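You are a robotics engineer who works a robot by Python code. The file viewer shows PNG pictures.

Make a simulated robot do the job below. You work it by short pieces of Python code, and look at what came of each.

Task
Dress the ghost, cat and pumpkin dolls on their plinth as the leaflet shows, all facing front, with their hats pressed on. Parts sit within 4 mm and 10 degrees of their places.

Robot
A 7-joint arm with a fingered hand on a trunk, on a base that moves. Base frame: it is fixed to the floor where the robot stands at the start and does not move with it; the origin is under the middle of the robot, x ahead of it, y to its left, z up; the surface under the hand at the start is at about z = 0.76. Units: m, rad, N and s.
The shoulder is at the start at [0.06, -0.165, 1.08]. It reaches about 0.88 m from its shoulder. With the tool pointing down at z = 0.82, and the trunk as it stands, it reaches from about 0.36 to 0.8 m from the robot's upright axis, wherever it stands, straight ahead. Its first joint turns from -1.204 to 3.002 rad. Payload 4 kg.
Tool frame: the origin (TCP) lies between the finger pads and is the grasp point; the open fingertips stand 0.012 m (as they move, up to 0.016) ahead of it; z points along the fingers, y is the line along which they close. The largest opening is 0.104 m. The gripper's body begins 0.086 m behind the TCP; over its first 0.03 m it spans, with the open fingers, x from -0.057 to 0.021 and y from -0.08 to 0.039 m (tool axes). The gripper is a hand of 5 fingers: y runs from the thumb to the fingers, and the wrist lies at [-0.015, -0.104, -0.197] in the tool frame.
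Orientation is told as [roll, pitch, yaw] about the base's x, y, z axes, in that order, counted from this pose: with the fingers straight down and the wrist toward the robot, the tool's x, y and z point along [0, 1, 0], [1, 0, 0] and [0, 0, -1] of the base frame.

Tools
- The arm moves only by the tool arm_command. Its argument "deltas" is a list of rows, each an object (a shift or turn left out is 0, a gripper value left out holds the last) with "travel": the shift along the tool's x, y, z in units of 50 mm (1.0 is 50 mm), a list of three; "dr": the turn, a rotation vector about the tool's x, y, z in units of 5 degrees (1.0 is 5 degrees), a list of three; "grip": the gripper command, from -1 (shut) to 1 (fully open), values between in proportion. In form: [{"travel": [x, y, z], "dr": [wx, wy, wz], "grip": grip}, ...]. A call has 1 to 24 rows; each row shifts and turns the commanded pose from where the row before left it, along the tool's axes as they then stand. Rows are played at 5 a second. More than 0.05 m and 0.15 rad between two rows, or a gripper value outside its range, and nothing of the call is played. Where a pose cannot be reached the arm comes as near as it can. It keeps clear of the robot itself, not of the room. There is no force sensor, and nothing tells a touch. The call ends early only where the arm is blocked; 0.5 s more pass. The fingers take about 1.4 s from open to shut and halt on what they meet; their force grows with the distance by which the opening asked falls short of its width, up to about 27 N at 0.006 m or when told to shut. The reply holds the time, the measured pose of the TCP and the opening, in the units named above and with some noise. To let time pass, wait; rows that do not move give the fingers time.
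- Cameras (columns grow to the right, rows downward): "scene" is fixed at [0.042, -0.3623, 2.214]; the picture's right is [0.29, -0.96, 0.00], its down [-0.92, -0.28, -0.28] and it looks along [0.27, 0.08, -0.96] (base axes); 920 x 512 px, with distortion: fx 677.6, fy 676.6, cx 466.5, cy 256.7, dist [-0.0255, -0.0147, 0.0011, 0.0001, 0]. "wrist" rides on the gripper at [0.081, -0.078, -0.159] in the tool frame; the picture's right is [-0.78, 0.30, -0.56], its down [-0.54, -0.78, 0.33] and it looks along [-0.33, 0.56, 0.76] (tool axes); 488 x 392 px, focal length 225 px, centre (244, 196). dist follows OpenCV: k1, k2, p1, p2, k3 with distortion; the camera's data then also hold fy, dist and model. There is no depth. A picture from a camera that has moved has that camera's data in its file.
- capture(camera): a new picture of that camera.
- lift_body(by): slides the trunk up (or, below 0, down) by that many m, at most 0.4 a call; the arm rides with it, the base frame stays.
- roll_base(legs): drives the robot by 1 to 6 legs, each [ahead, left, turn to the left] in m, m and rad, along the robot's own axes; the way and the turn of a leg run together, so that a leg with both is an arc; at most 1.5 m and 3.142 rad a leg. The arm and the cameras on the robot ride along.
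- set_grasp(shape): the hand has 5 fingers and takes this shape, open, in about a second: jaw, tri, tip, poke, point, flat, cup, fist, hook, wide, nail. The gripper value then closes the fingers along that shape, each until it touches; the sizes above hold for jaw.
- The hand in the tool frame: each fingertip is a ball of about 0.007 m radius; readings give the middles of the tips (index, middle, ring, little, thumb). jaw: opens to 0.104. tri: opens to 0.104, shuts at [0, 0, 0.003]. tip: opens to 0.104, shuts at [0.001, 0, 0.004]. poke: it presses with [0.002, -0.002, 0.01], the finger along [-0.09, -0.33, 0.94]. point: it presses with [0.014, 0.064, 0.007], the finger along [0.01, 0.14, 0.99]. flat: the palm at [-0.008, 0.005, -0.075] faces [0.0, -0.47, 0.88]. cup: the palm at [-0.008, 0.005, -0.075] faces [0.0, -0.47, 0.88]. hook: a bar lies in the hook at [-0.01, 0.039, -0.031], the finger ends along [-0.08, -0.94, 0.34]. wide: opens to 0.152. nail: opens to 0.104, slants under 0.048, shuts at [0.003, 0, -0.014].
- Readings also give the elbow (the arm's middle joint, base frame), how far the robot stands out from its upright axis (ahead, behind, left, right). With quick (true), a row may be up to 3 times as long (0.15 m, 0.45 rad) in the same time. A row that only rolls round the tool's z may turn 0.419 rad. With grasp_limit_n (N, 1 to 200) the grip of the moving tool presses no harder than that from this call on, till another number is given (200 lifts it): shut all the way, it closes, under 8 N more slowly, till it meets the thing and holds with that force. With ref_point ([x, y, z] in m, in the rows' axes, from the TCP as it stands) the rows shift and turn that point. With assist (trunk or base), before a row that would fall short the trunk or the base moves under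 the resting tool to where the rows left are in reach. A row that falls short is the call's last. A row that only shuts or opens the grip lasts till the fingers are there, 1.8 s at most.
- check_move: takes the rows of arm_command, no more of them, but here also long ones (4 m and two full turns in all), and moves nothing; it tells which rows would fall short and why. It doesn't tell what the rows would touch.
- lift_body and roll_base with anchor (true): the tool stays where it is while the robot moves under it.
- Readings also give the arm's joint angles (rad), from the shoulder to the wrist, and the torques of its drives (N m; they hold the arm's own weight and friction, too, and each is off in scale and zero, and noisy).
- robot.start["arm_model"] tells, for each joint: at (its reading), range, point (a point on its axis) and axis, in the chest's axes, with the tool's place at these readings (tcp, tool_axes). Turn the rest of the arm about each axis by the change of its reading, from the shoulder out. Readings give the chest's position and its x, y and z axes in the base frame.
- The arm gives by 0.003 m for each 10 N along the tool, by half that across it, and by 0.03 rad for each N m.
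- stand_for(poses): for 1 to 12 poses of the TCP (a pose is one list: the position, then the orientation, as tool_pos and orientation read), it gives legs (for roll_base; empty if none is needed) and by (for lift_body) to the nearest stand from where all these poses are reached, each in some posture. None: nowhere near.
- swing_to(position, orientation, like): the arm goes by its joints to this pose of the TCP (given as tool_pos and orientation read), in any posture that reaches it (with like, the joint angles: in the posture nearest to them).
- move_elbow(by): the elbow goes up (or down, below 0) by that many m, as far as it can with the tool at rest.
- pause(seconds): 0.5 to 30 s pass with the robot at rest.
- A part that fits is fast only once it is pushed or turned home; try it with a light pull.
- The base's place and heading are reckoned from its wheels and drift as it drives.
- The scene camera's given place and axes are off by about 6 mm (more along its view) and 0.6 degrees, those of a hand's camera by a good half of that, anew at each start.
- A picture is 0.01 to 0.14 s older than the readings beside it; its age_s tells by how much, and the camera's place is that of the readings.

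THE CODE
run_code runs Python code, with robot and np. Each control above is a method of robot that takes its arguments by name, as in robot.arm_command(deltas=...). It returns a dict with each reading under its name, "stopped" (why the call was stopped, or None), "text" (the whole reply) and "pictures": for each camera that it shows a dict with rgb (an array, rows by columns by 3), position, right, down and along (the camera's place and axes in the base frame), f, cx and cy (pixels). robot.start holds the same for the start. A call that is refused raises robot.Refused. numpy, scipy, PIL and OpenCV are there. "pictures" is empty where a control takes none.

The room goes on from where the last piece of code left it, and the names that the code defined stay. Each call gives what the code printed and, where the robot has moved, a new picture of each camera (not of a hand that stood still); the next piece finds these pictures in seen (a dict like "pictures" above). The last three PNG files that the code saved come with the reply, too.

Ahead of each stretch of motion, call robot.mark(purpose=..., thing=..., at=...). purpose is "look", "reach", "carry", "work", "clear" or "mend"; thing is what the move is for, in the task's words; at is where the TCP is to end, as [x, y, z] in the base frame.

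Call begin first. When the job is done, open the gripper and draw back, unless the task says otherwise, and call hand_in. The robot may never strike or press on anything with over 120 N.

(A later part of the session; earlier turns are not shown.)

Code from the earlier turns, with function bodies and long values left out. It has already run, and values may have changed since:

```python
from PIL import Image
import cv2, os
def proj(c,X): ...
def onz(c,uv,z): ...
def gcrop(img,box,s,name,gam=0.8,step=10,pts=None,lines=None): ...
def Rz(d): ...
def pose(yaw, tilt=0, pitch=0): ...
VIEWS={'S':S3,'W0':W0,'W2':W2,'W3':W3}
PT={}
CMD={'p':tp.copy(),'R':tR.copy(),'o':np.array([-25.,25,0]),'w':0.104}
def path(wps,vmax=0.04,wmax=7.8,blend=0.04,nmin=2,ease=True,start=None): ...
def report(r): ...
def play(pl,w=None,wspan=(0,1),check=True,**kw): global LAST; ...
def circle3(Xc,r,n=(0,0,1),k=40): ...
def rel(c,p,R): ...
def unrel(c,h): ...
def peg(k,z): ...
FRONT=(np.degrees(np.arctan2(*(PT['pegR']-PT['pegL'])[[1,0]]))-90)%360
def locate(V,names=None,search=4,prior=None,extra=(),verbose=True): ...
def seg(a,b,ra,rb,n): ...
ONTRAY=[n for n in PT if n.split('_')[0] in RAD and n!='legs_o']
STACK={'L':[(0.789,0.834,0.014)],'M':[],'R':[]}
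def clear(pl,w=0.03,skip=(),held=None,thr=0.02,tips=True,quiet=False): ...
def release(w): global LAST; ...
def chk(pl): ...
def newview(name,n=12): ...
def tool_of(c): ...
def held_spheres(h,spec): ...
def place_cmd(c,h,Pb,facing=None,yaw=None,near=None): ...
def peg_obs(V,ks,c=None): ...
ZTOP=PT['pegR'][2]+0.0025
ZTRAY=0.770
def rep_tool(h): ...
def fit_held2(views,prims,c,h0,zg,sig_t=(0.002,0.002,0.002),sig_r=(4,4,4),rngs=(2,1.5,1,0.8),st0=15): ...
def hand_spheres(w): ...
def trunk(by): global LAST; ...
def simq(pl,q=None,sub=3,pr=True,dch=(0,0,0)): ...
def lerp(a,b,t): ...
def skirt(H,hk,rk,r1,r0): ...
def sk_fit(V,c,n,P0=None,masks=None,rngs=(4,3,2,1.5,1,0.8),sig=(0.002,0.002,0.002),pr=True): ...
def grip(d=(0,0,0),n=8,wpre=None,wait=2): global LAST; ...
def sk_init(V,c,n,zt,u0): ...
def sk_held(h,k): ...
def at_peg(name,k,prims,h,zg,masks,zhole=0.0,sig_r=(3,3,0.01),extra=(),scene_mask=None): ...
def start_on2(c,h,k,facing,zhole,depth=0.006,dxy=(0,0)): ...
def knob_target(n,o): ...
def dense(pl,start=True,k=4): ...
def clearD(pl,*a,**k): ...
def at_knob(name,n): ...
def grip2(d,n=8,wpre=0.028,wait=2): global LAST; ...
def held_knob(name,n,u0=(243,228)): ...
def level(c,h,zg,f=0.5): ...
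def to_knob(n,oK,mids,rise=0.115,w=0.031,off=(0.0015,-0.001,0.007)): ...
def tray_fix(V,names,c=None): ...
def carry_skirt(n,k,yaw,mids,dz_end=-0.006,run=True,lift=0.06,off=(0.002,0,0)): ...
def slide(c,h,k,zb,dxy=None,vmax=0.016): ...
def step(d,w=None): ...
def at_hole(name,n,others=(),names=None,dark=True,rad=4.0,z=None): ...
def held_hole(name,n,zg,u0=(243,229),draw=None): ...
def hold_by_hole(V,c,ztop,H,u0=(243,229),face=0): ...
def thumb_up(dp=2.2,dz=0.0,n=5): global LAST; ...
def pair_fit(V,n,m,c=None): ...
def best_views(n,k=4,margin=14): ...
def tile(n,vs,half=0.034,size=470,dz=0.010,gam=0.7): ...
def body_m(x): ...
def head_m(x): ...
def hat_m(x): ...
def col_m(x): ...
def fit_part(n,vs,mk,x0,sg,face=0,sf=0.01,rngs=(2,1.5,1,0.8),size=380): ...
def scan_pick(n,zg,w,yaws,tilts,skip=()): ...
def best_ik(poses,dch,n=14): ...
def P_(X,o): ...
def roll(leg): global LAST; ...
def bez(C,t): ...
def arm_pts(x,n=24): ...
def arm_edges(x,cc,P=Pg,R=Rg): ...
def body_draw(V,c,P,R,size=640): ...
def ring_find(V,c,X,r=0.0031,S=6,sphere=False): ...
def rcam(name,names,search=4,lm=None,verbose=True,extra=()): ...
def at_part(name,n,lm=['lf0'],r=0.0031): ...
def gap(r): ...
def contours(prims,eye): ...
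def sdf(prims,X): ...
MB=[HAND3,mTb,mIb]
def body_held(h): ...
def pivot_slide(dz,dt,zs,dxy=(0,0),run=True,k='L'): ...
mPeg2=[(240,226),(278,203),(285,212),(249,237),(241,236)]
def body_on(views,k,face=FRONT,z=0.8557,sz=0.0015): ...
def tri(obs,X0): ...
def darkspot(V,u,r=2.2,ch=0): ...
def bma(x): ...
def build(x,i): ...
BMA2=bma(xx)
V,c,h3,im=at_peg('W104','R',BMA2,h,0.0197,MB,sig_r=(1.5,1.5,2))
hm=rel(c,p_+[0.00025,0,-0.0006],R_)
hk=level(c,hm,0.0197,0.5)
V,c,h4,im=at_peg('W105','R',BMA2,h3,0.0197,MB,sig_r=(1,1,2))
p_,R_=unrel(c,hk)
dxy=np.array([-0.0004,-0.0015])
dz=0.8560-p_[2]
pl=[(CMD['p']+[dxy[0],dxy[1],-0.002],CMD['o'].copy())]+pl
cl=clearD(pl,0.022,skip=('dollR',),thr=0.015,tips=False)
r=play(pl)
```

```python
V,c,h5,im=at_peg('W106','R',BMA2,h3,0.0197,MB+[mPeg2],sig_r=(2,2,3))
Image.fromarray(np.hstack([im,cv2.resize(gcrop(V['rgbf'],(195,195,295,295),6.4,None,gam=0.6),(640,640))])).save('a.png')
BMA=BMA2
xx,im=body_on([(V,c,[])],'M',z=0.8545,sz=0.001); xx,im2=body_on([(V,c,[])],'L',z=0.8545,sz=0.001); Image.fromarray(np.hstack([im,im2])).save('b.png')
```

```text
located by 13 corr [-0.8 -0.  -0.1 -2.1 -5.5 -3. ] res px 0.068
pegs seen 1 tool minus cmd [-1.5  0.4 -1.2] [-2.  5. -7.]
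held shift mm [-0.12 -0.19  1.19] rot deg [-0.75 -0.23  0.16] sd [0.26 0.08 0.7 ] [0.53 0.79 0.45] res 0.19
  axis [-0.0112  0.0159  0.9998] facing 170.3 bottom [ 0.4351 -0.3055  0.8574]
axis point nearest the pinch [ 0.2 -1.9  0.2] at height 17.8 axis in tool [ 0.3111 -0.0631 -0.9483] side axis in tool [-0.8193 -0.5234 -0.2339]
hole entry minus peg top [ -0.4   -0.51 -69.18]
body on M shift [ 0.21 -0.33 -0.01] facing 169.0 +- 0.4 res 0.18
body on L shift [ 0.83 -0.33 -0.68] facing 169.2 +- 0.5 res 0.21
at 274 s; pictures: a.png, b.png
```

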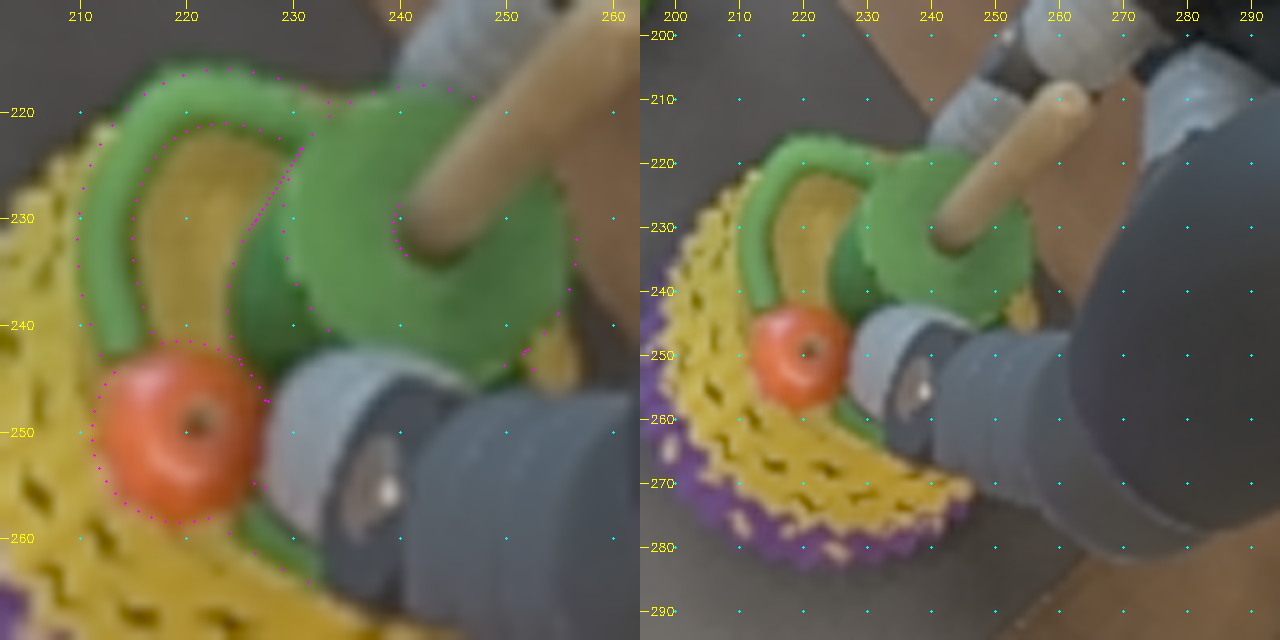

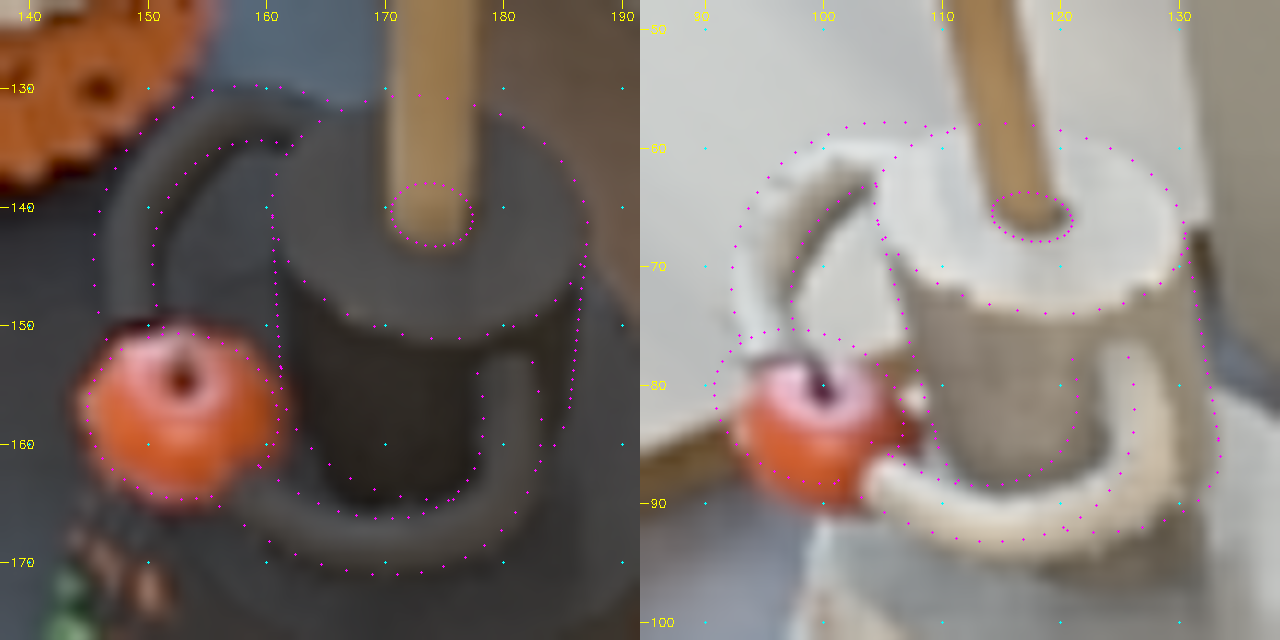

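```python
play([(CMD['p']+[0,0,-0.001],CMD['o'])])
robot.mark(purpose='clear',thing='green body',at=[float(CMD['p'][0]),float(CMD['p'][1]),0.96])
r=release(0.033)
```

```text
t 274.6 stopped None pos [ 0.4387 -0.305   0.8777] err mm [ 0.1  1.1 -1.1] rot err mrad [-3.  8. -7.] w 0.0184 
  q [1.375, 1.073, -1.986, 2.218, 0.641, -0.642, 1.283] elbow [0.2685, -0.6748, 1.1999] tq [13.38, 0.71, 6.01, 3.29, -0.39, 0.64, -0.02] tips [0.0002, 0.015, 0.0035] [-0.0003, -0.0199, 0.0032] trunk [-0.738, 0.172]
t 276.1 stopped None pos [ 0.4383 -0.3046  0.8773] err mm [-0.3  1.5 -1.5] rot err mrad [-3.  8. -7.] w 0.0359 
  q [1.372, 1.072, -1.984, 2.218, 0.637, -0.644, 1.286] elbow [0.2685, -0.6748, 1.1999] tq [13.78, 0.72, 6.16, 4.23, -0.3, 0.77, 0.0] tips [-0.0007, 0.0238, 0.0044] [-0.0002, -0.0243, 0.0035] trunk [-0.738, 0.172]
at 276 s; pictures: scene, wrist
```

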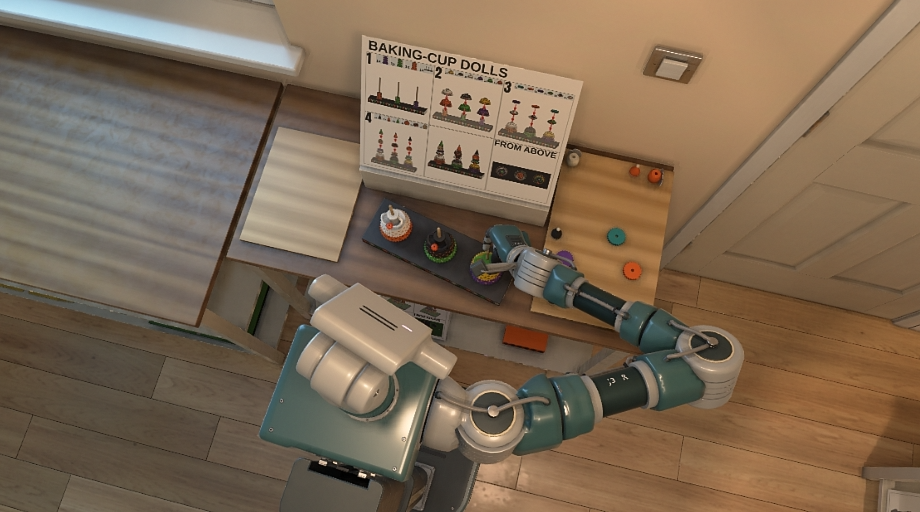

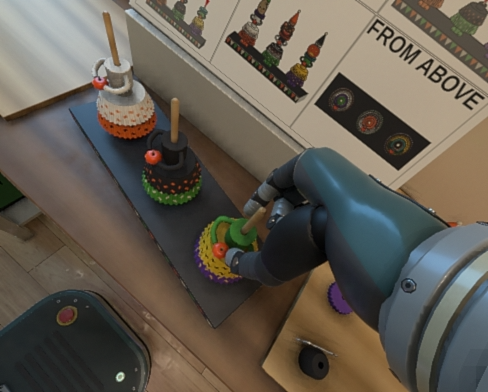

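```python
V=newview('W107'); c,x=locate(V,extra=peg_obs(V,['L','M'])); c107=c
xx,im=body_on([(V,c,MB+[mPeg2])],'R',z=0.8545,sz=0.0007)
Image.fromarray(im).save('a.png')
STACK['R']=STACK['R']+[(0.856,0.8785,0.0125),(0.860,0.875,0.029)]
yaws=[-60,-45,-30,-15,0,15,30]
for n in ('col_p','col_o','col_t'): scan_pick(n,0.765,0.05,yaws,[0,10])
Image.fromarray(np.vstack([tile(n,[v[1] for v in best_views(n,4)],half=0.026,dz=0.004,size=400) for n in ('col_p','col_o','col_t')])).save('b.png')
for n in ('col_p','col_o','col_t'): print(best_views(n,4))
```

```text
located by 12 corr [-0.3 -0.8 -1.4 -1.  -4.4 -0.9] res px 0.07
body on R shift [ 0.45  0.01 -0.31] facing 170.1 +- 0.4 res 0.21
col_p
  t   0  29head_    .      29hat_k  19hat_k  10hat_k   3hat_k   1hat_k
  t  10  23head_    .      27head_  21head_  13hat_k   5hat_k   1hat_k
col_o
  t   0    .        .        .        .      27col_t  21col_t  18col_t
  t  10    .        .        .        .      30col_t  23col_t  19col_t
col_t
  t   0  26leafl  30col_o    .        .        .      24col_o  19col_o
  t  10  18col_o  20col_o  25col_o    .      28col_o  21col_o  19col_o
[(0.212, 'W101', -178, 70), (0.212, 'W102', -178, 71), (0.224, 'W100', -180, 71), (0.24, 'W20', -95, 31)]
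[(0.14, 'W20', -121, 63), (0.254, 'W5', 177, 58), (0.284, 'W4', 178, 63), (0.305, 'W95', 48, 45)]
[(0.192, 'W20', -134, 41), (0.219, 'W12', 144, 86), (0.22, 'W13', 146, 86), (0.239, 'W94', 55, 56)]
at 276 s; pictures: a.png, b.png
```

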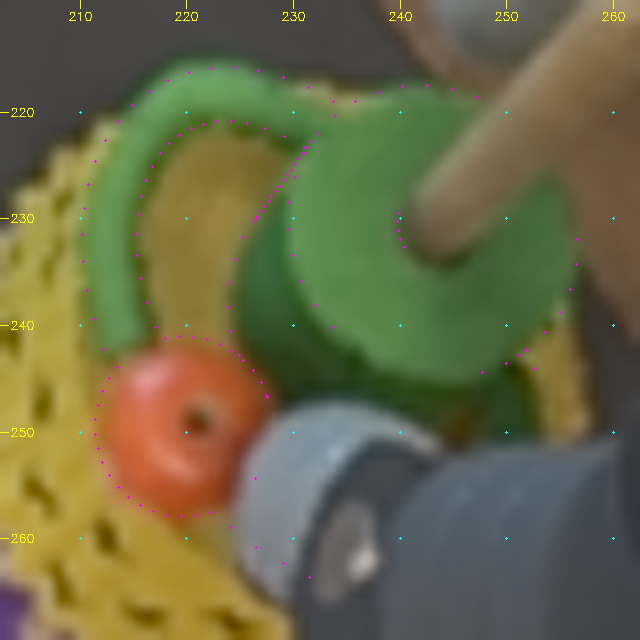

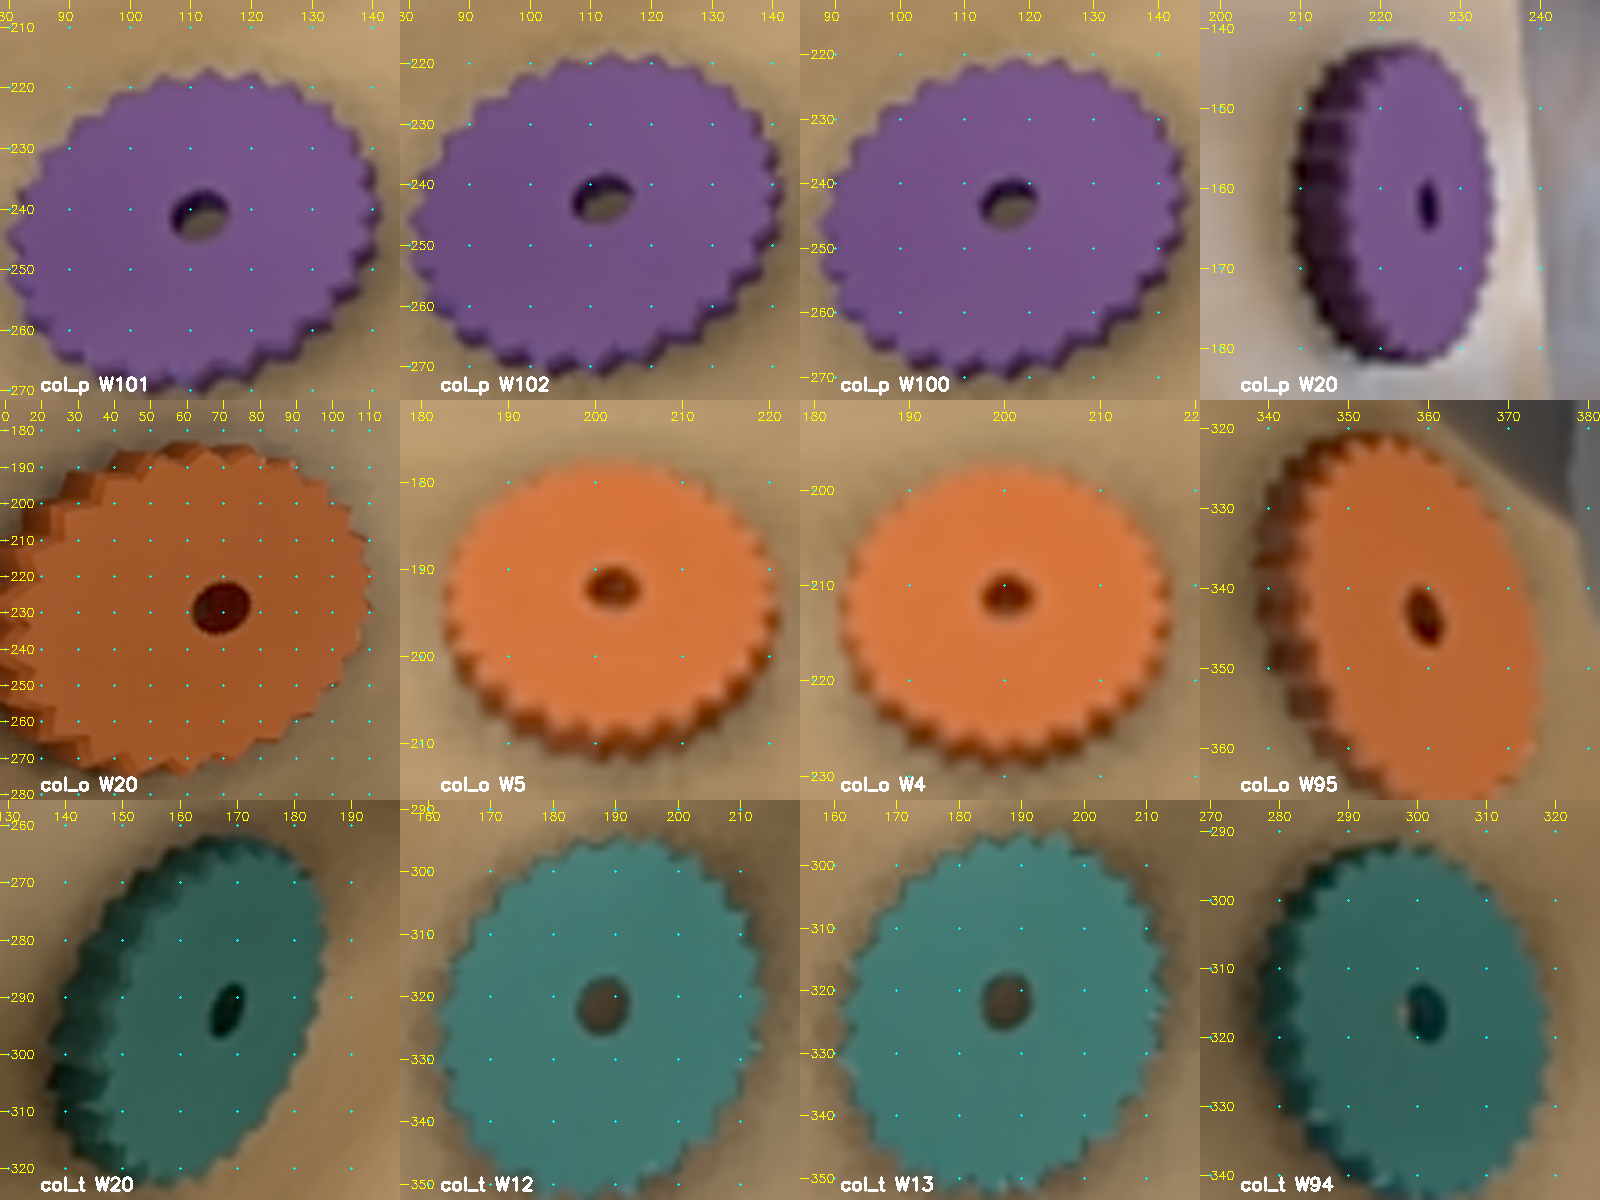

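```python
p0=CMD['p'].copy(); o0=CMD['o'].copy()
up=[(p0+[0,0,z],o0) for z in (0.004,0.014,0.034,0.058,0.076,0.082)]
clearD(up,0.035,thr=0.015)
play(up)
robot.mark(purpose='reach',thing='purple collar',at=[0.5126,-0.4639,0.765])
r=robot.set_grasp(shape='nail'); LAST=r; CMD['w']=0.104; report(r); print(r['fingertips']); print(r['text'])
```

```text
clearance mm: [(-8, 'dollR', 'itip', 0), (9, 'pegR', 'curl', 0)]
t 277.7 stopped None pos [ 0.4401 -0.3028  0.9607] err mm [ 1.5  3.3 -0.1] rot err mrad [-3.  8. -7.] w 0.0353 
  q [1.593, 1.129, -1.955, 2.335, 0.925, -0.752, 1.173] elbow [0.2584, -0.6834, 1.2399] tq [13.8, -0.14, 6.42, 2.2, -0.23, 0.87, -0.04] tips [-0.0007, 0.0238, 0.0044] [-0.0002, -0.0243, 0.0035] trunk [-0.738, 0.172]
t 278.6 stopped None pos [ 0.4397 -0.3024  0.9611] err mm [1.1 3.7 0.3] rot err mrad [-3.  8. -7.] w 0.0957 
  q [1.593, 1.129, -1.953, 2.337, 0.925, -0.754, 1.175] elbow [0.2584, -0.6834, 1.2399] tq [13.91, -0.75, 6.75, 2.76, -0.32, 0.72, 0.05] tips [0.0008, 0.058, 0.0019] [-0.0002, -0.0596, 0.0026] trunk [-0.738, 0.172]
[[0.0008, 0.058, 0.0019], [-0.0095, -0.0029, -0.048], [-0.0243, -0.0071, -0.056], [-0.0354, -0.0088, -0.0618], [-0.0002, -0.0596, 0.0026]]
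clock: 278.6
tool_pos: [0.4397, -0.3024, 0.9611]
orientation: [0.299, 0.062, 0.382]
width: 0.0957
shape: nail
fingertips: [[0.0008, 0.058, 0.0019], [-0.0095, -0.0029, -0.048], [-0.0243, -0.0071, -0.056], [-0.0354, -0.0088, -0.0618], [-0.0002, -0.0596, 0.0026]]
joint angles: [1.593, 1.129, -1.953, 2.337, 0.925, -0.754, 1.175]
joint torques: [13.91, -0.75, 6.75, 2.76, -0.32, 0.72, 0.05]
elbow: [0.2584, -0.6834, 1.2399]
trunk travel left (down, up): [-0.738, 0.172]
robot x, y, heading: [0.0365, -0.2194, -0.006]
stands out: [0.464, 0.24, 0.24, 0.537]
chest position: [0.0407, -0.2221, 1.2442]
chest axes: [[1.0, -0.0061, -0.0018], [0.0061, 1.0, 0.003], [0.0018, -0.003, 1.0]]
at 279 s; pictures: scene, wrist
```

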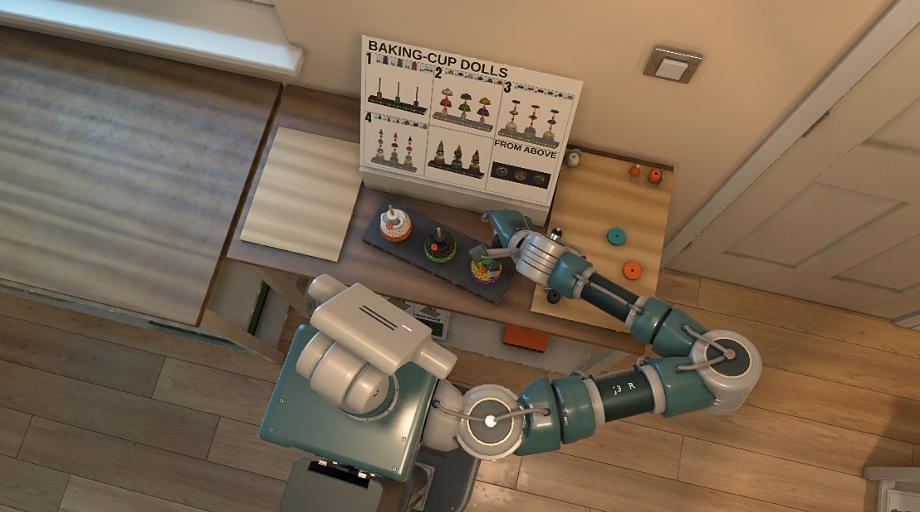

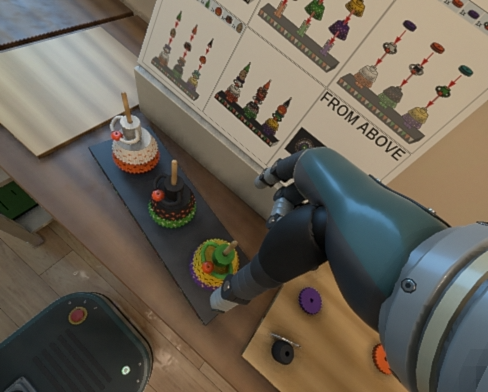

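```python
oC=np.array([-35.,7.,0.]); GN=np.array([0.003,0,-0.014])
pC=np.r_[PT['col_p'][:2],0.7775]-pose(*oC)@GN+[0.0035,-0.001,0]
hov=pC+[0,0,0.028]
pl=path([(np.array([0.47,-0.40,0.95]),(-5,12,1)),(hov+[-0.005,0.005,0.06],oC+[4,0,0]),(hov,oC)],blend=0.04)
cl=clearD(pl,0.06,thr=0.02); ok=chk(pl); print(hov)
if ok and all(a[0]>=6 for a in cl): r=play(pl,w=0.048,wspan=(0.0,0.6)); print(r['fingertips'],gap(r))
```

```text
clearance mm: [(8, 'col_p', 'ttip', 40), (9, 'table', 'ttip', 40)]
10 rows: every row is in reach
[ 0.5154 -0.4659  0.7912]
t 281.3 stopped None pos [ 0.5126 -0.4659  0.79  ] err mm [-2.8  0.  -1.2] rot err mrad [-2.  4. -7.] w 0.0482 
  q [1.203, 1.018, -1.981, 1.951, 0.319, -1.141, 2.145] elbow [0.2728, -0.6687, 1.1639] tq [14.79, 1.92, 6.03, 3.74, -0.79, -0.45, 0.01] tips [0.0009, 0.0306, -0.0122] [0.0006, -0.0313, -0.0147] trunk [-0.738, 0.172]
[[0.0009, 0.0306, -0.0122], [-0.0095, -0.0039, -0.0469], [-0.0246, -0.0064, -0.0554], [-0.0363, -0.0079, -0.0632], [0.0006, -0.0313, -0.0147]] 0.0479
at 281 s; pictures: scene, wrist
```

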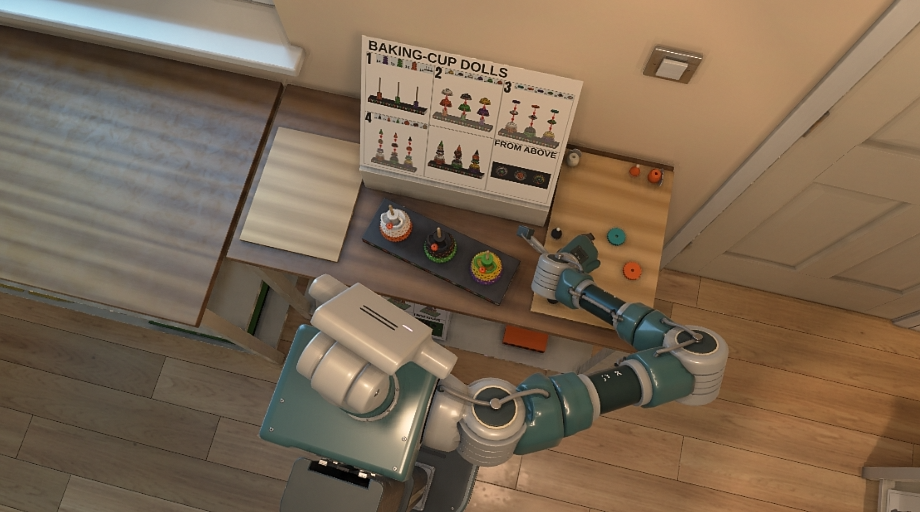

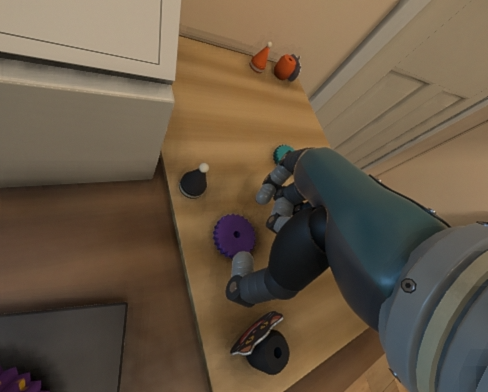

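```python
V=newview('W108'); c=rcam('W108',['col_p','hat_k','hat_o','head_pump','head_cat'],lm=None); c108=c
pt,Rt=tool_of(c); T=np.array(LAST['fingertips']); tips=[pt+Rt@T[0],pt+Rt@T[4]]
L=[proj(c,circle3(X,0.007,c['position']-X,k=33)) for X in tips]
Image.fromarray(gcrop(V['rgbf'],(200,165,320,315),7,None,gam=0.6,lines=L)).save('a.png')
u=ring_find(V,c,PT['col_p'],0.0031,3); X=onz(c,u,PT['col_p'][2]); print(X,tips,(X-np.mean(tips,0))*1e3)
Image.fromarray(gcrop(V['rgbf'],(220,300,300,385),9,None,gam=0.6)).save('b.png')
```

```text
located by 5 corr [-0.5 -0.7  0.6 -1.  -1.2 -1.9] res px 0.14
  holes 5 [[-0.0, -0.3], [0.6, 0.1], [0.0, 0.2], [-0.0, -0.1], [-0.1, 0.2]] tool-cmd [-3.2 -0.4 -1.2]
[ 0.5124 -0.4638  0.7786] [array([ 0.5368, -0.4846,  0.8021]), array([ 0.4861, -0.4491,  0.8048])] [  0.9294   3.0257 -24.8625]
at 281 s; pictures: a.png, b.png
```

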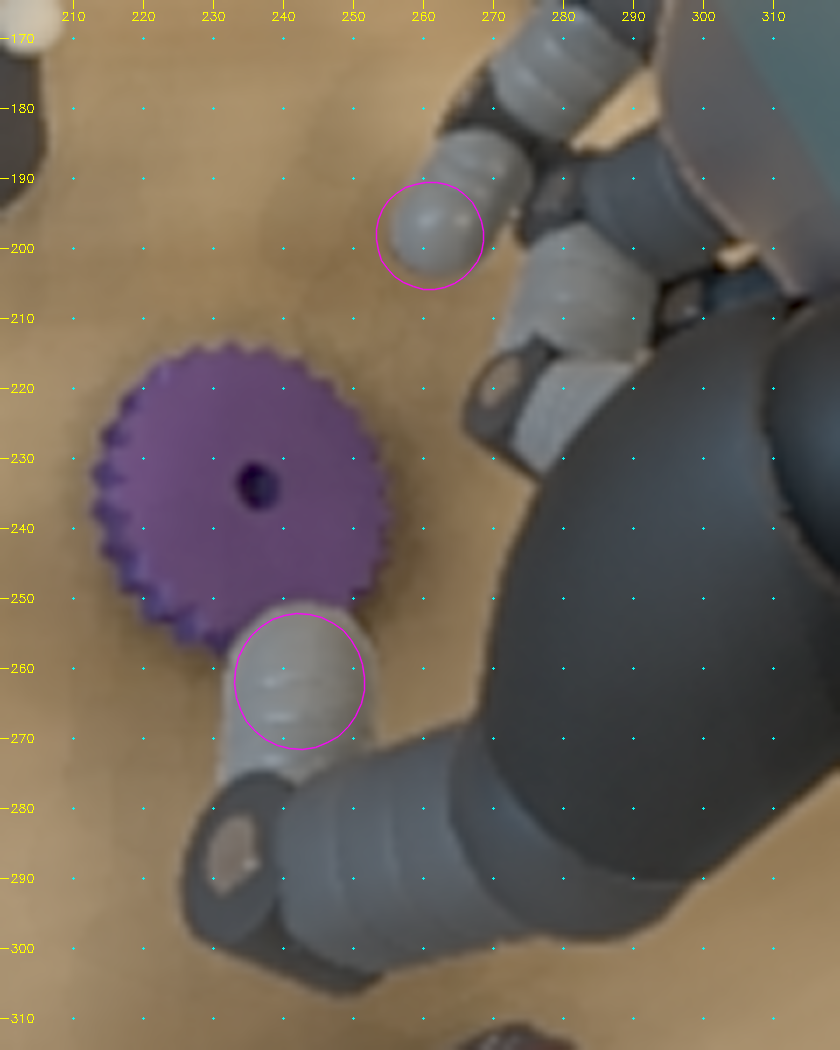

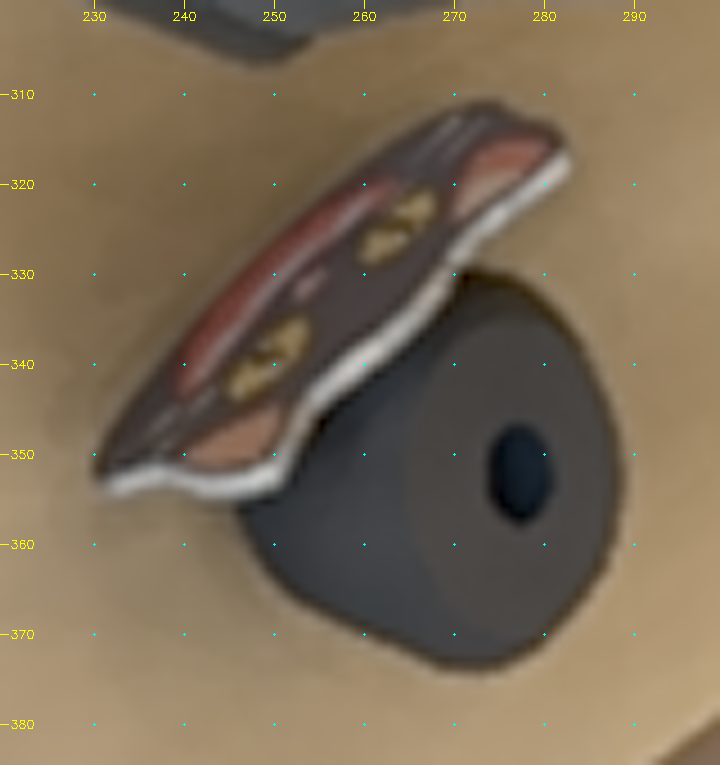

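```python
dd=X-np.mean(tips,0); p0=CMD['p'].copy()
r=play([(p0+[dd[0]*0.7,dd[1]*0.7,-0.008],oC),(p0+[dd[0],dd[1],-0.017],oC),(p0+[dd[0],dd[1],-0.0225],oC),(p0+[dd[0],dd[1],-0.0248],oC)]); print(r['fingertips'])
```

```text
t 282.5 stopped None pos [ 0.5133 -0.4626  0.7652] err mm [-3.   0.3 -1.2] rot err mrad [-1.  6. -9.] w 0.0482 
  q [1.148, 0.976, -1.976, 1.887, 0.283, -1.117, 2.175] elbow [0.2789, -0.6563, 1.1539] tq [14.6, 2.06, 5.58, 3.28, -0.63, -0.25, -0.04] tips [0.0009, 0.0306, -0.0122] [0.0006, -0.0313, -0.0147] trunk [-0.738, 0.172]
[[0.0009, 0.0306, -0.0122], [-0.0095, -0.0039, -0.0469], [-0.0246, -0.0064, -0.0554], [-0.0363, -0.0079, -0.0632], [0.0006, -0.0313, -0.0147]]
at 283 s; pictures: scene, wrist
```

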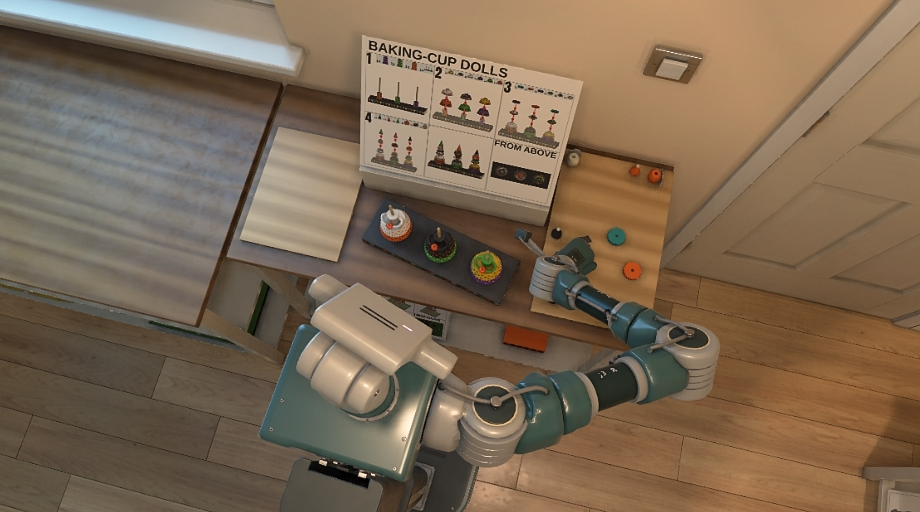

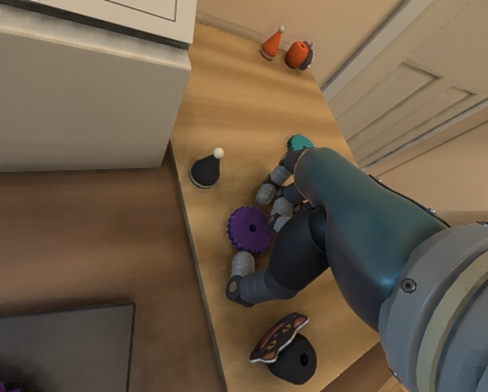

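```python
def nail_view(name,n,others):
    V=newview(name); c=rcam(name,others,lm=None)
    pt,Rt=tool_of(c); T=np.array(LAST['fingertips']); tips=[pt+Rt@T[0],pt+Rt@T[4]]
    L=[proj(c,circle3(X,r_,c['position']-X,k=33)) for X,r_ in zip(tips,(0.0057,0.0077))]
    u=ring_find(V,c,PT[n],0.0031,4); X=onz(c,u,PT[n][2]); d=X-np.mean(tips,0)
    L+=[proj(c,circle3(np.r_[X[:2],z],0.0199,[0,0,1],k=49)) for z in (0.770,0.7785)]
    Image.fromarray(gcrop(V['rgbf'],(205,180,305,290),9,None,gam=0.6,lines=L)).save('a.png')
    print('hole px',u.round(1),X,'tip bottoms over tray',round((tips[0][2]-0.0057-ZTRAY)*1e3,1),round((tips[1][2]-0.0077-ZTRAY)*1e3,1),'along/across',(d@Rz(CMD['o'][0])*1e3).round(2)); return V,c,X,d
V,c,X,d=nail_view('W109','col_p',['col_p','hat_k','hat_o','head_pump','head_cat','col_t'])
```

```text
located by 5 corr [-0.2 -0.9  0.7  0.1 -2.4 -1.9] res px 0.32
  holes 5 [[-0.2, -0.4], [0.6, 0.3], [2.3, -3.3], [-0.3, 0.3], [-0.0, 0.2]] tool-cmd [-2.7 -0.5 -0.6]
hole px [252.4 227.6] [ 0.5124 -0.464   0.7786] tip bottoms over tray 2.3 2.9 along/across [-0.34 -0.35 -0.67]
at 283 s; pictures: a.png
```

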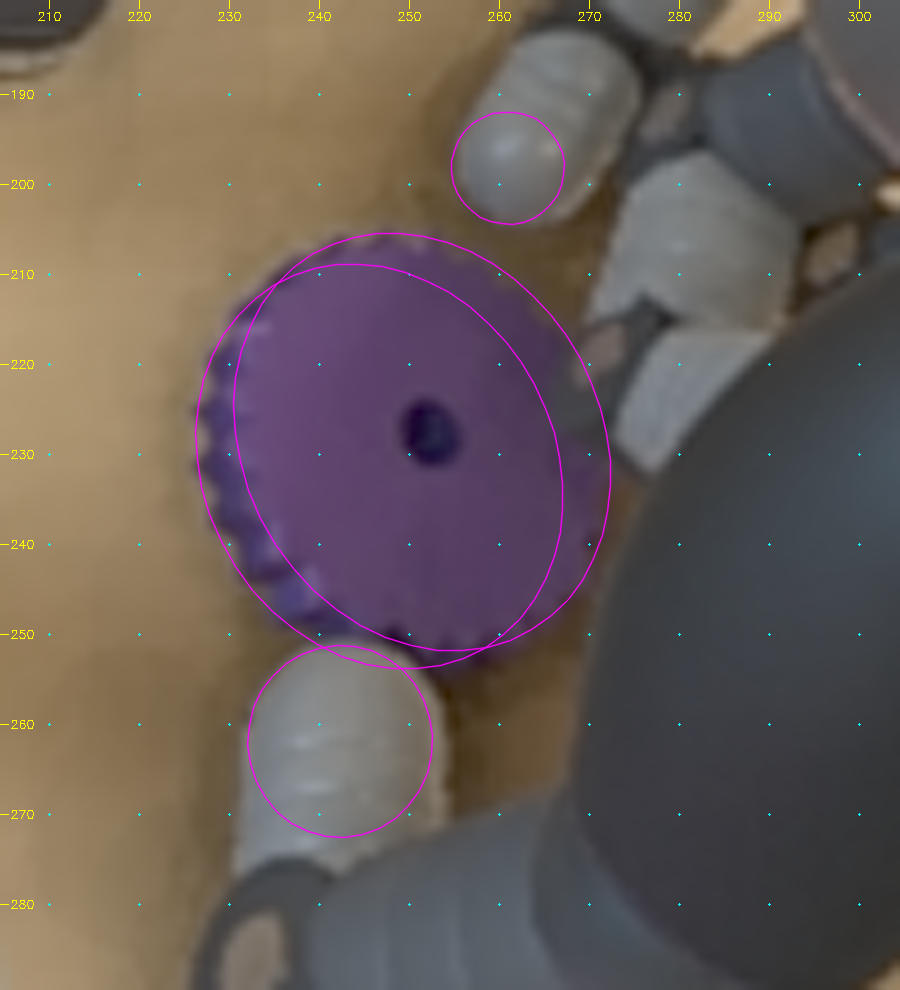

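```python
r=play([(CMD['p']+[-0.0002,0,-0.002],oC)]); print(r['fingertips'],r['joint torques'])
r=grip(n=5); print(gap(r),r['fingertips'])
```

```text
t 283.0 stopped None pos [ 0.513  -0.4615  0.765 ] err mm [-3.1  1.4  0.6] rot err mrad [-1.  6. -9.] w 0.0482 
  q [1.143, 0.974, -1.976, 1.885, 0.279, -1.119, 2.178] elbow [0.2784, -0.6586, 1.1497] tq [14.64, 1.95, 5.62, 3.07, -0.78, -0.27, 0.05] tips [0.0009, 0.0306, -0.0122] [0.0006, -0.0313, -0.0147] trunk [-0.738, 0.172]
[[0.0009, 0.0306, -0.0122], [-0.0095, -0.0039, -0.0469], [-0.0246, -0.0064, -0.0554], [-0.0363, -0.0079, -0.0632], [0.0006, -0.0313, -0.0147]] [14.64, 1.95, 5.62, 3.07, -0.78, -0.27, 0.05]
t 284.7 stopped None pos [ 0.513  -0.4616  0.765 ] err mm [-3.1  1.3  0.6] rot err mrad [-1.  6. -9.] w 0.0363 
  q [1.143, 0.974, -1.976, 1.885, 0.279, -1.119, 2.178] elbow [0.2784, -0.6586, 1.1497] tq [14.98, 2.24, 5.51, 3.5, -0.69, -0.4, 0.01] tips [0.0017, 0.0247, -0.013] [0.0012, -0.0249, -0.0147] trunk [-0.738, 0.172]
0.0356 [[0.0017, 0.0247, -0.013], [-0.0085, -0.0035, -0.0549], [-0.0252, -0.0071, -0.0633], [-0.0364, -0.0066, -0.0679], [0.0012, -0.0249, -0.0147]]
at 285 s; pictures: scene, wrist
```

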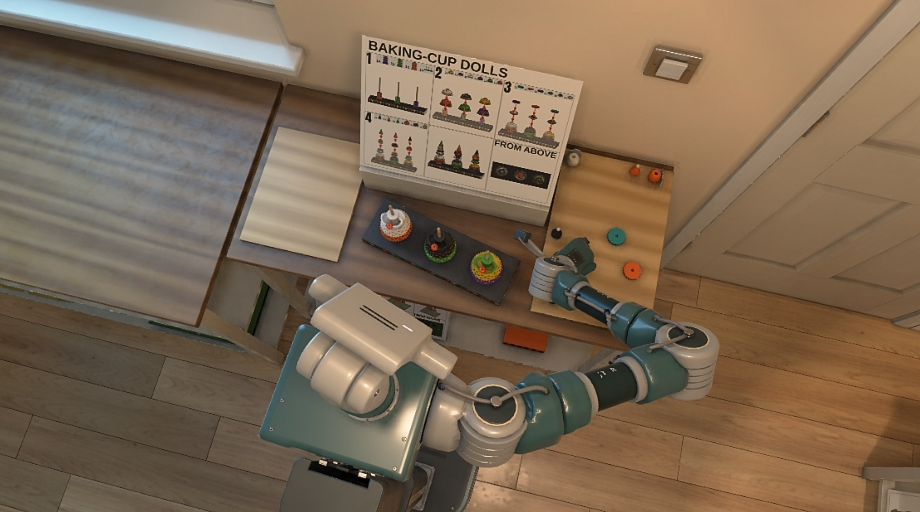

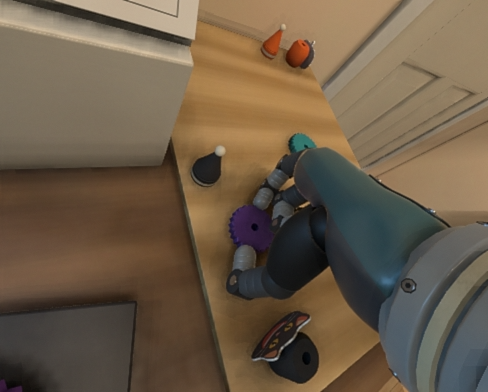

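```python
V,c,X,d=nail_view('W110','col_p',['hat_k','hat_o','head_pump','head_cat'])
```

```text
located by 4 corr [-0.1 -0.1 -0.1  0.5 -1.2 -0.3] res px 0.061
  holes 4 [[0.4, -0.0], [-0.1, -0.3], [-0.0, 0.1], [-0.1, 0.0]] tool-cmd [-3.4  0.1 -0.5]
hole px [254.3 226.7] [ 0.5116 -0.4643  0.7786] tip bottoms over tray 1.3 1.1 along/across [ 0.03 -1.63  0.69]
at 285 s; pictures: a.png
```

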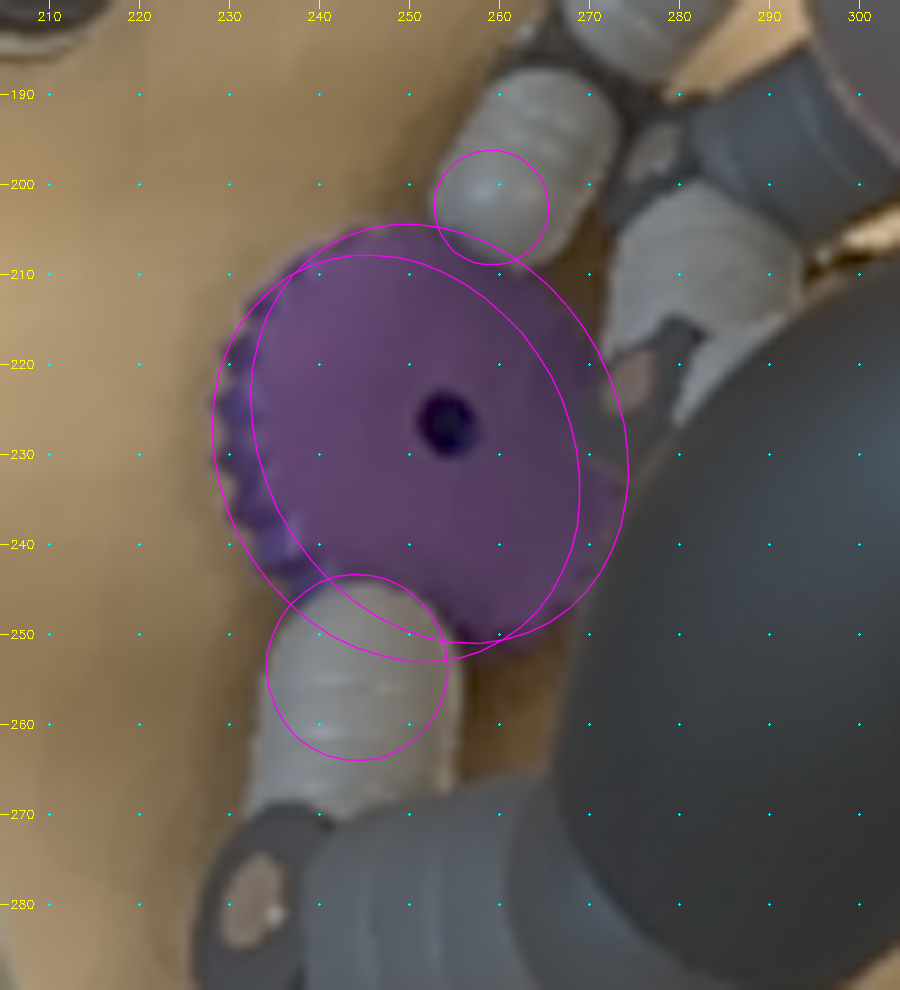

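```python
ONTRAY.remove('col_p')
robot.mark(purpose='carry',thing='purple collar',at=[0.473,-0.089,0.93])
p0=CMD['p'].copy()
r=play([(p0+[0,0,z],oC) for z in (0.004,0.012,0.02)]); print(gap(r),r['fingertips'])
```

```text
t 285.8 stopped None pos [ 0.5139 -0.4627  0.7829] err mm [-2.2  0.2 -1.5] rot err mrad [ 1.  5. -9.] w 0.0359 
  q [1.197, 0.997, -1.99, 1.934, 0.314, -1.14, 2.159] elbow [0.2784, -0.6615, 1.1631] tq [15.18, 2.46, 5.79, 3.43, -0.63, -0.3, -0.04] tips [0.0017, 0.0247, -0.013] [0.0012, -0.0249, -0.0147] trunk [-0.738, 0.172]
0.0356 [[0.0017, 0.0247, -0.013], [-0.0082, -0.0026, -0.0568], [-0.0252, -0.0047, -0.0638], [-0.0375, -0.0053, -0.0699], [0.0012, -0.0249, -0.0147]]
at 286 s; pictures: scene, wrist
```

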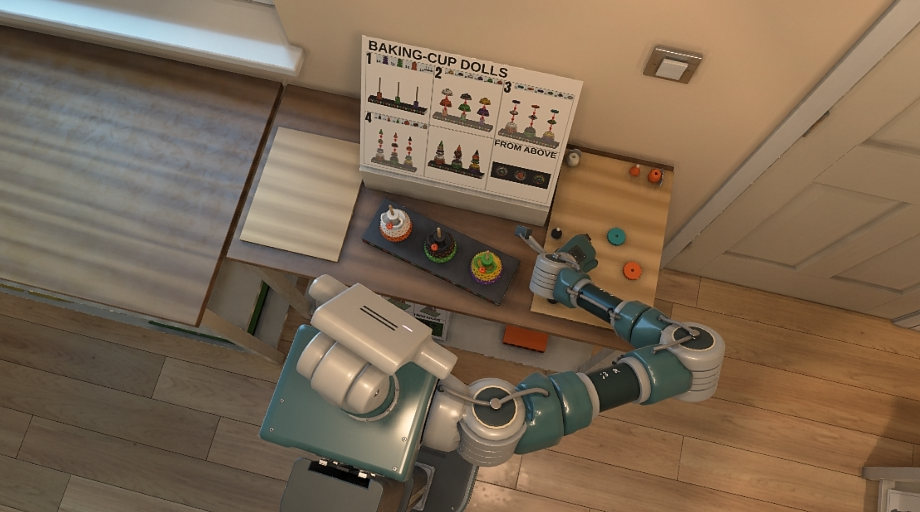

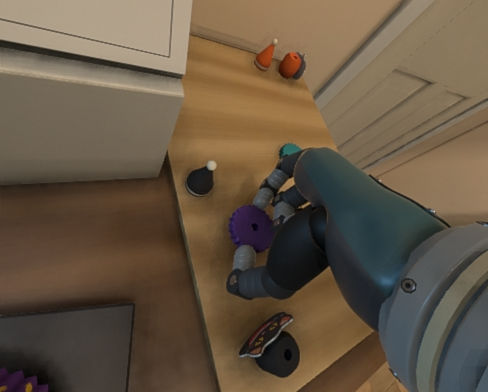

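```python
V=newview('W111'); c=rcam('W111',['hat_k','hat_o','head_pump','head_cat'],lm=None)
CM=[('cone',np.zeros(2),0,0.0085,0.0199,0.0199,'stb',60),('ring',(0,0),0.0085,0.0032)]
MN=[[(230,275),(233,250),(238,243),(246,241),(254,246),(258,258),(266,258),(268,245),(275,231),(268,229),(268,215),(264,211),(255,210),(251,202),(255,185),(300,140),(488,205),(488,392),(230,392)]]
c110=rcam('W110',['hat_k','hat_o','head_pump','head_cat'],lm=None,verbose=False)
h0=rel(c110,np.r_[X[:2],ZTRAY],np.eye(3))
hb,im0=fit_held2([(VIEWS['W110'],c110,MN)],CM,c110,h0,0.007,sig_t=(0.001,0.001,0.0007),sig_r=(3,3,0.01),st0=8); rep_tool(hb)
h,im=fit_held2([(V,c,MN)],CM,c,h0,0.007,sig_t=(0.001,0.001,0.0007),sig_r=(3,3,0.01),st0=8); rep_tool(h)
Image.fromarray(np.hstack([im0,im])).save('a.png')
print(ring_find(V,c,unrel(c,h)[0]+[0,0,0.0085],0.0031,3))
```

```text
located by 4 corr [ 0.6 -0.7  0.2 -0.2 -0.6 -0.3] res px 0.205
  holes 4 [[0.6, -0.2], [-0.4, 0.5], [0.0, -0.2], [-0.1, 0.1]] tool-cmd [-2.4  0.3 -1.2]
held shift mm [ 0.41 -0.21 -0.13] rot deg [-3.96 -7.91 -0.  ] sd [0.15 0.31 0.49] [1.19 1.35 0.01] res 0.16
  axis [-0.1375  0.0688  0.9881] facing 0.3 bottom [ 0.513 -0.465  0.77 ]
axis point nearest the pinch [-1.8  2.6 -0.6] at height -9.2 axis in tool [ 0.0944 -0.1559 -0.9832] side axis in tool [ 0.8004 -0.5754  0.1681]
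held shift mm [-1.06  3.25  5.23] rot deg [1.65 3.2  0.  ] sd [0.1  0.27 0.45] [0.89 0.89 0.01] res 0.18
  axis [ 0.0564 -0.0277  0.998 ] facing 0.2 bottom [ 0.5112 -0.4606  0.7945]
axis point nearest the pinch [-0.4 -4.4 -0.3] at height -14.5 axis in tool [ 0.1282  0.0581 -0.99  ] side axis in tool [ 0.8114 -0.5802  0.071 ]
[254.5559 226.4472]
at 286 s; pictures: a.png
```

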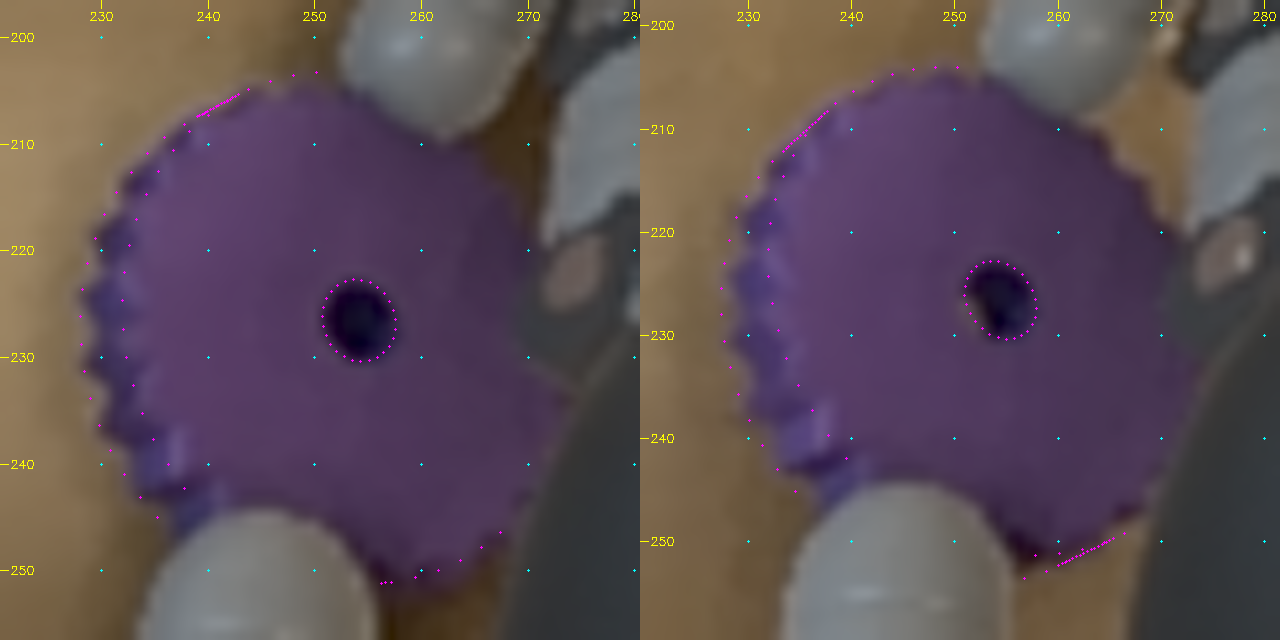

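```python
def col_h(c,u,z):  # collar level, top hole seen at u, at height z
    return rel(c,onz(c,u,z)-[0,0,0.0085],np.eye(3))
hc=col_h(c110,np.array([254.55,226.5]),0.7790); rep_tool(hc)
_hs_tip=hand_spheres
def hand_spheres_nail(w):
    P,r,l=_hs_tip(w+0.012); l=np.array(l); m=~np.isin(l,['itip','ttip','index','thumb']); h_=w/2+0.007; S=[]
    ix=[(0.0012,h_,-0.013),(0.003,h_+0.012,-0.024),(0.005,0.030+0.55*h_,-0.046),(0.008,0.026,-0.084)]
    th=[(0.001,-h_,-0.0147),(0.001,-h_-0.019,-0.027),(0.002,-0.028-0.6*h_,-0.058),(0,-0.027,-0.088)]
    S+=[(*s,'itip') for s in seg(ix[0],ix[1],.006,.0075,3)]+[(*s,'index') for s in seg(ix[1],ix[2],.008,.009,4)[1:]+seg(ix[2],ix[3],.010,.012,4)]
    S+=[(*s,'ttip') for s in seg(th[0],th[1],.0078,.0095,3)]+[(*s,'thumb') for s in seg(th[1],th[2],.010,.013,6)[1:]+seg(th[2],th[3],.014,.016,4)[1:]]
    return np.vstack([P[m],[s[0] for s in S]]),np.r_[r[m],[s[1] for s in S]],list(l[m])+[s[2] for s in S]
hand_spheres=hand_spheres_nail
def col_held(h): return held_spheres(h,[((0.015*np.cos(a),0.015*np.sin(a),0.0042),0.0055) for a in np.linspace(0,2*np.pi,13)[:-1]]+[((0,0,0.0042),0.0045)])
for yw in (-35,-25,-15):
    pa,oa=place_cmd(c110,hc,peg('L',ZTOP+0.012),yaw=yw); pa=pa+[0.001,0,0.0005]; print(pa,oa)
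    p0=CMD['p'].copy()
    pl=path([(p0+[-0.004,0,0.05],oC),(np.array([0.475,-0.40,0.955]),oC),(np.array([0.475,-0.17,0.965]),oa),(pa+[0,0,0.014],oa),(pa,oa)],blend=0.04,vmax=0.035)
    cl=clearD(pl,0.036,held=col_held(hc),thr=0.02); ok=chk(pl); Q=simq(pl[::2]+[pl[-1],(pa-[0,0,0.06],oa)],pr=False); print(Q[-3:].round(2))
    clear([(pa-[0,0,z],oa) for z in (0.02,0.04,0.06)],0.048,thr=0.02)
```

```text
axis point nearest the pinch [-2.3 -0.2 -0.3] at height -10.0 axis in tool [ 0.1196 -0.0041 -0.9928] side axis in tool [ 0.8078 -0.5809  0.0997]
[ 0.4746 -0.0867  0.9326] [-35.       6.8682   0.2346]
clearance mm: [(11, 'pegL', 'held', 64), (19, 'table', 'held', 0)]
16 rows: every row is in reach
[[ 1.37  0.02 -1.71  1.84  0.83 -1.9   2.42]
 [ 1.35  0.01 -1.73  1.82  0.81 -1.89  2.43]
 [ 1.27 -0.   -1.83  1.74  0.72 -1.8   2.45]]
clearance mm: [(0, 'pegL', np.str_('curl'), 1), (5, 'dollL', 'ttip', 2)]
[ 0.4743 -0.0866  0.9326] [-25.       6.8682   0.2346]
clearance mm: [(11, 'pegL', 'held', 64), (19, 'table', 'held', 0)]
16 rows: every row is in reach
[[ 1.39  0.07 -1.74  1.9   0.78 -1.81  2.29]
 [ 1.37  0.06 -1.76  1.88  0.76 -1.79  2.3 ]
 [ 1.29  0.05 -1.85  1.8   0.66 -1.71  2.32]]
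clearance mm: [(0, 'pegL', np.str_('curl'), 1), (5, 'dollL', 'ttip', 2)]
[ 0.474  -0.0865  0.9326] [-15.       6.8682   0.2346]
clearance mm: [(11, 'pegL', 'held', 64), (19, 'table', 'held', 0)]
16 rows: every row is in reach
[[ 1.41  0.12 -1.76  1.95  0.74 -1.7   2.16]
 [ 1.39  0.11 -1.77  1.93  0.72 -1.68  2.16]
 [ 1.3   0.1  -1.87  1.85  0.61 -1.6   2.19]]
clearance mm: [(0, 'pegL', np.str_('curl'), 1), (5, 'dollL', 'ttip', 2)]
at 286 s; pictures: scene, wrist
```

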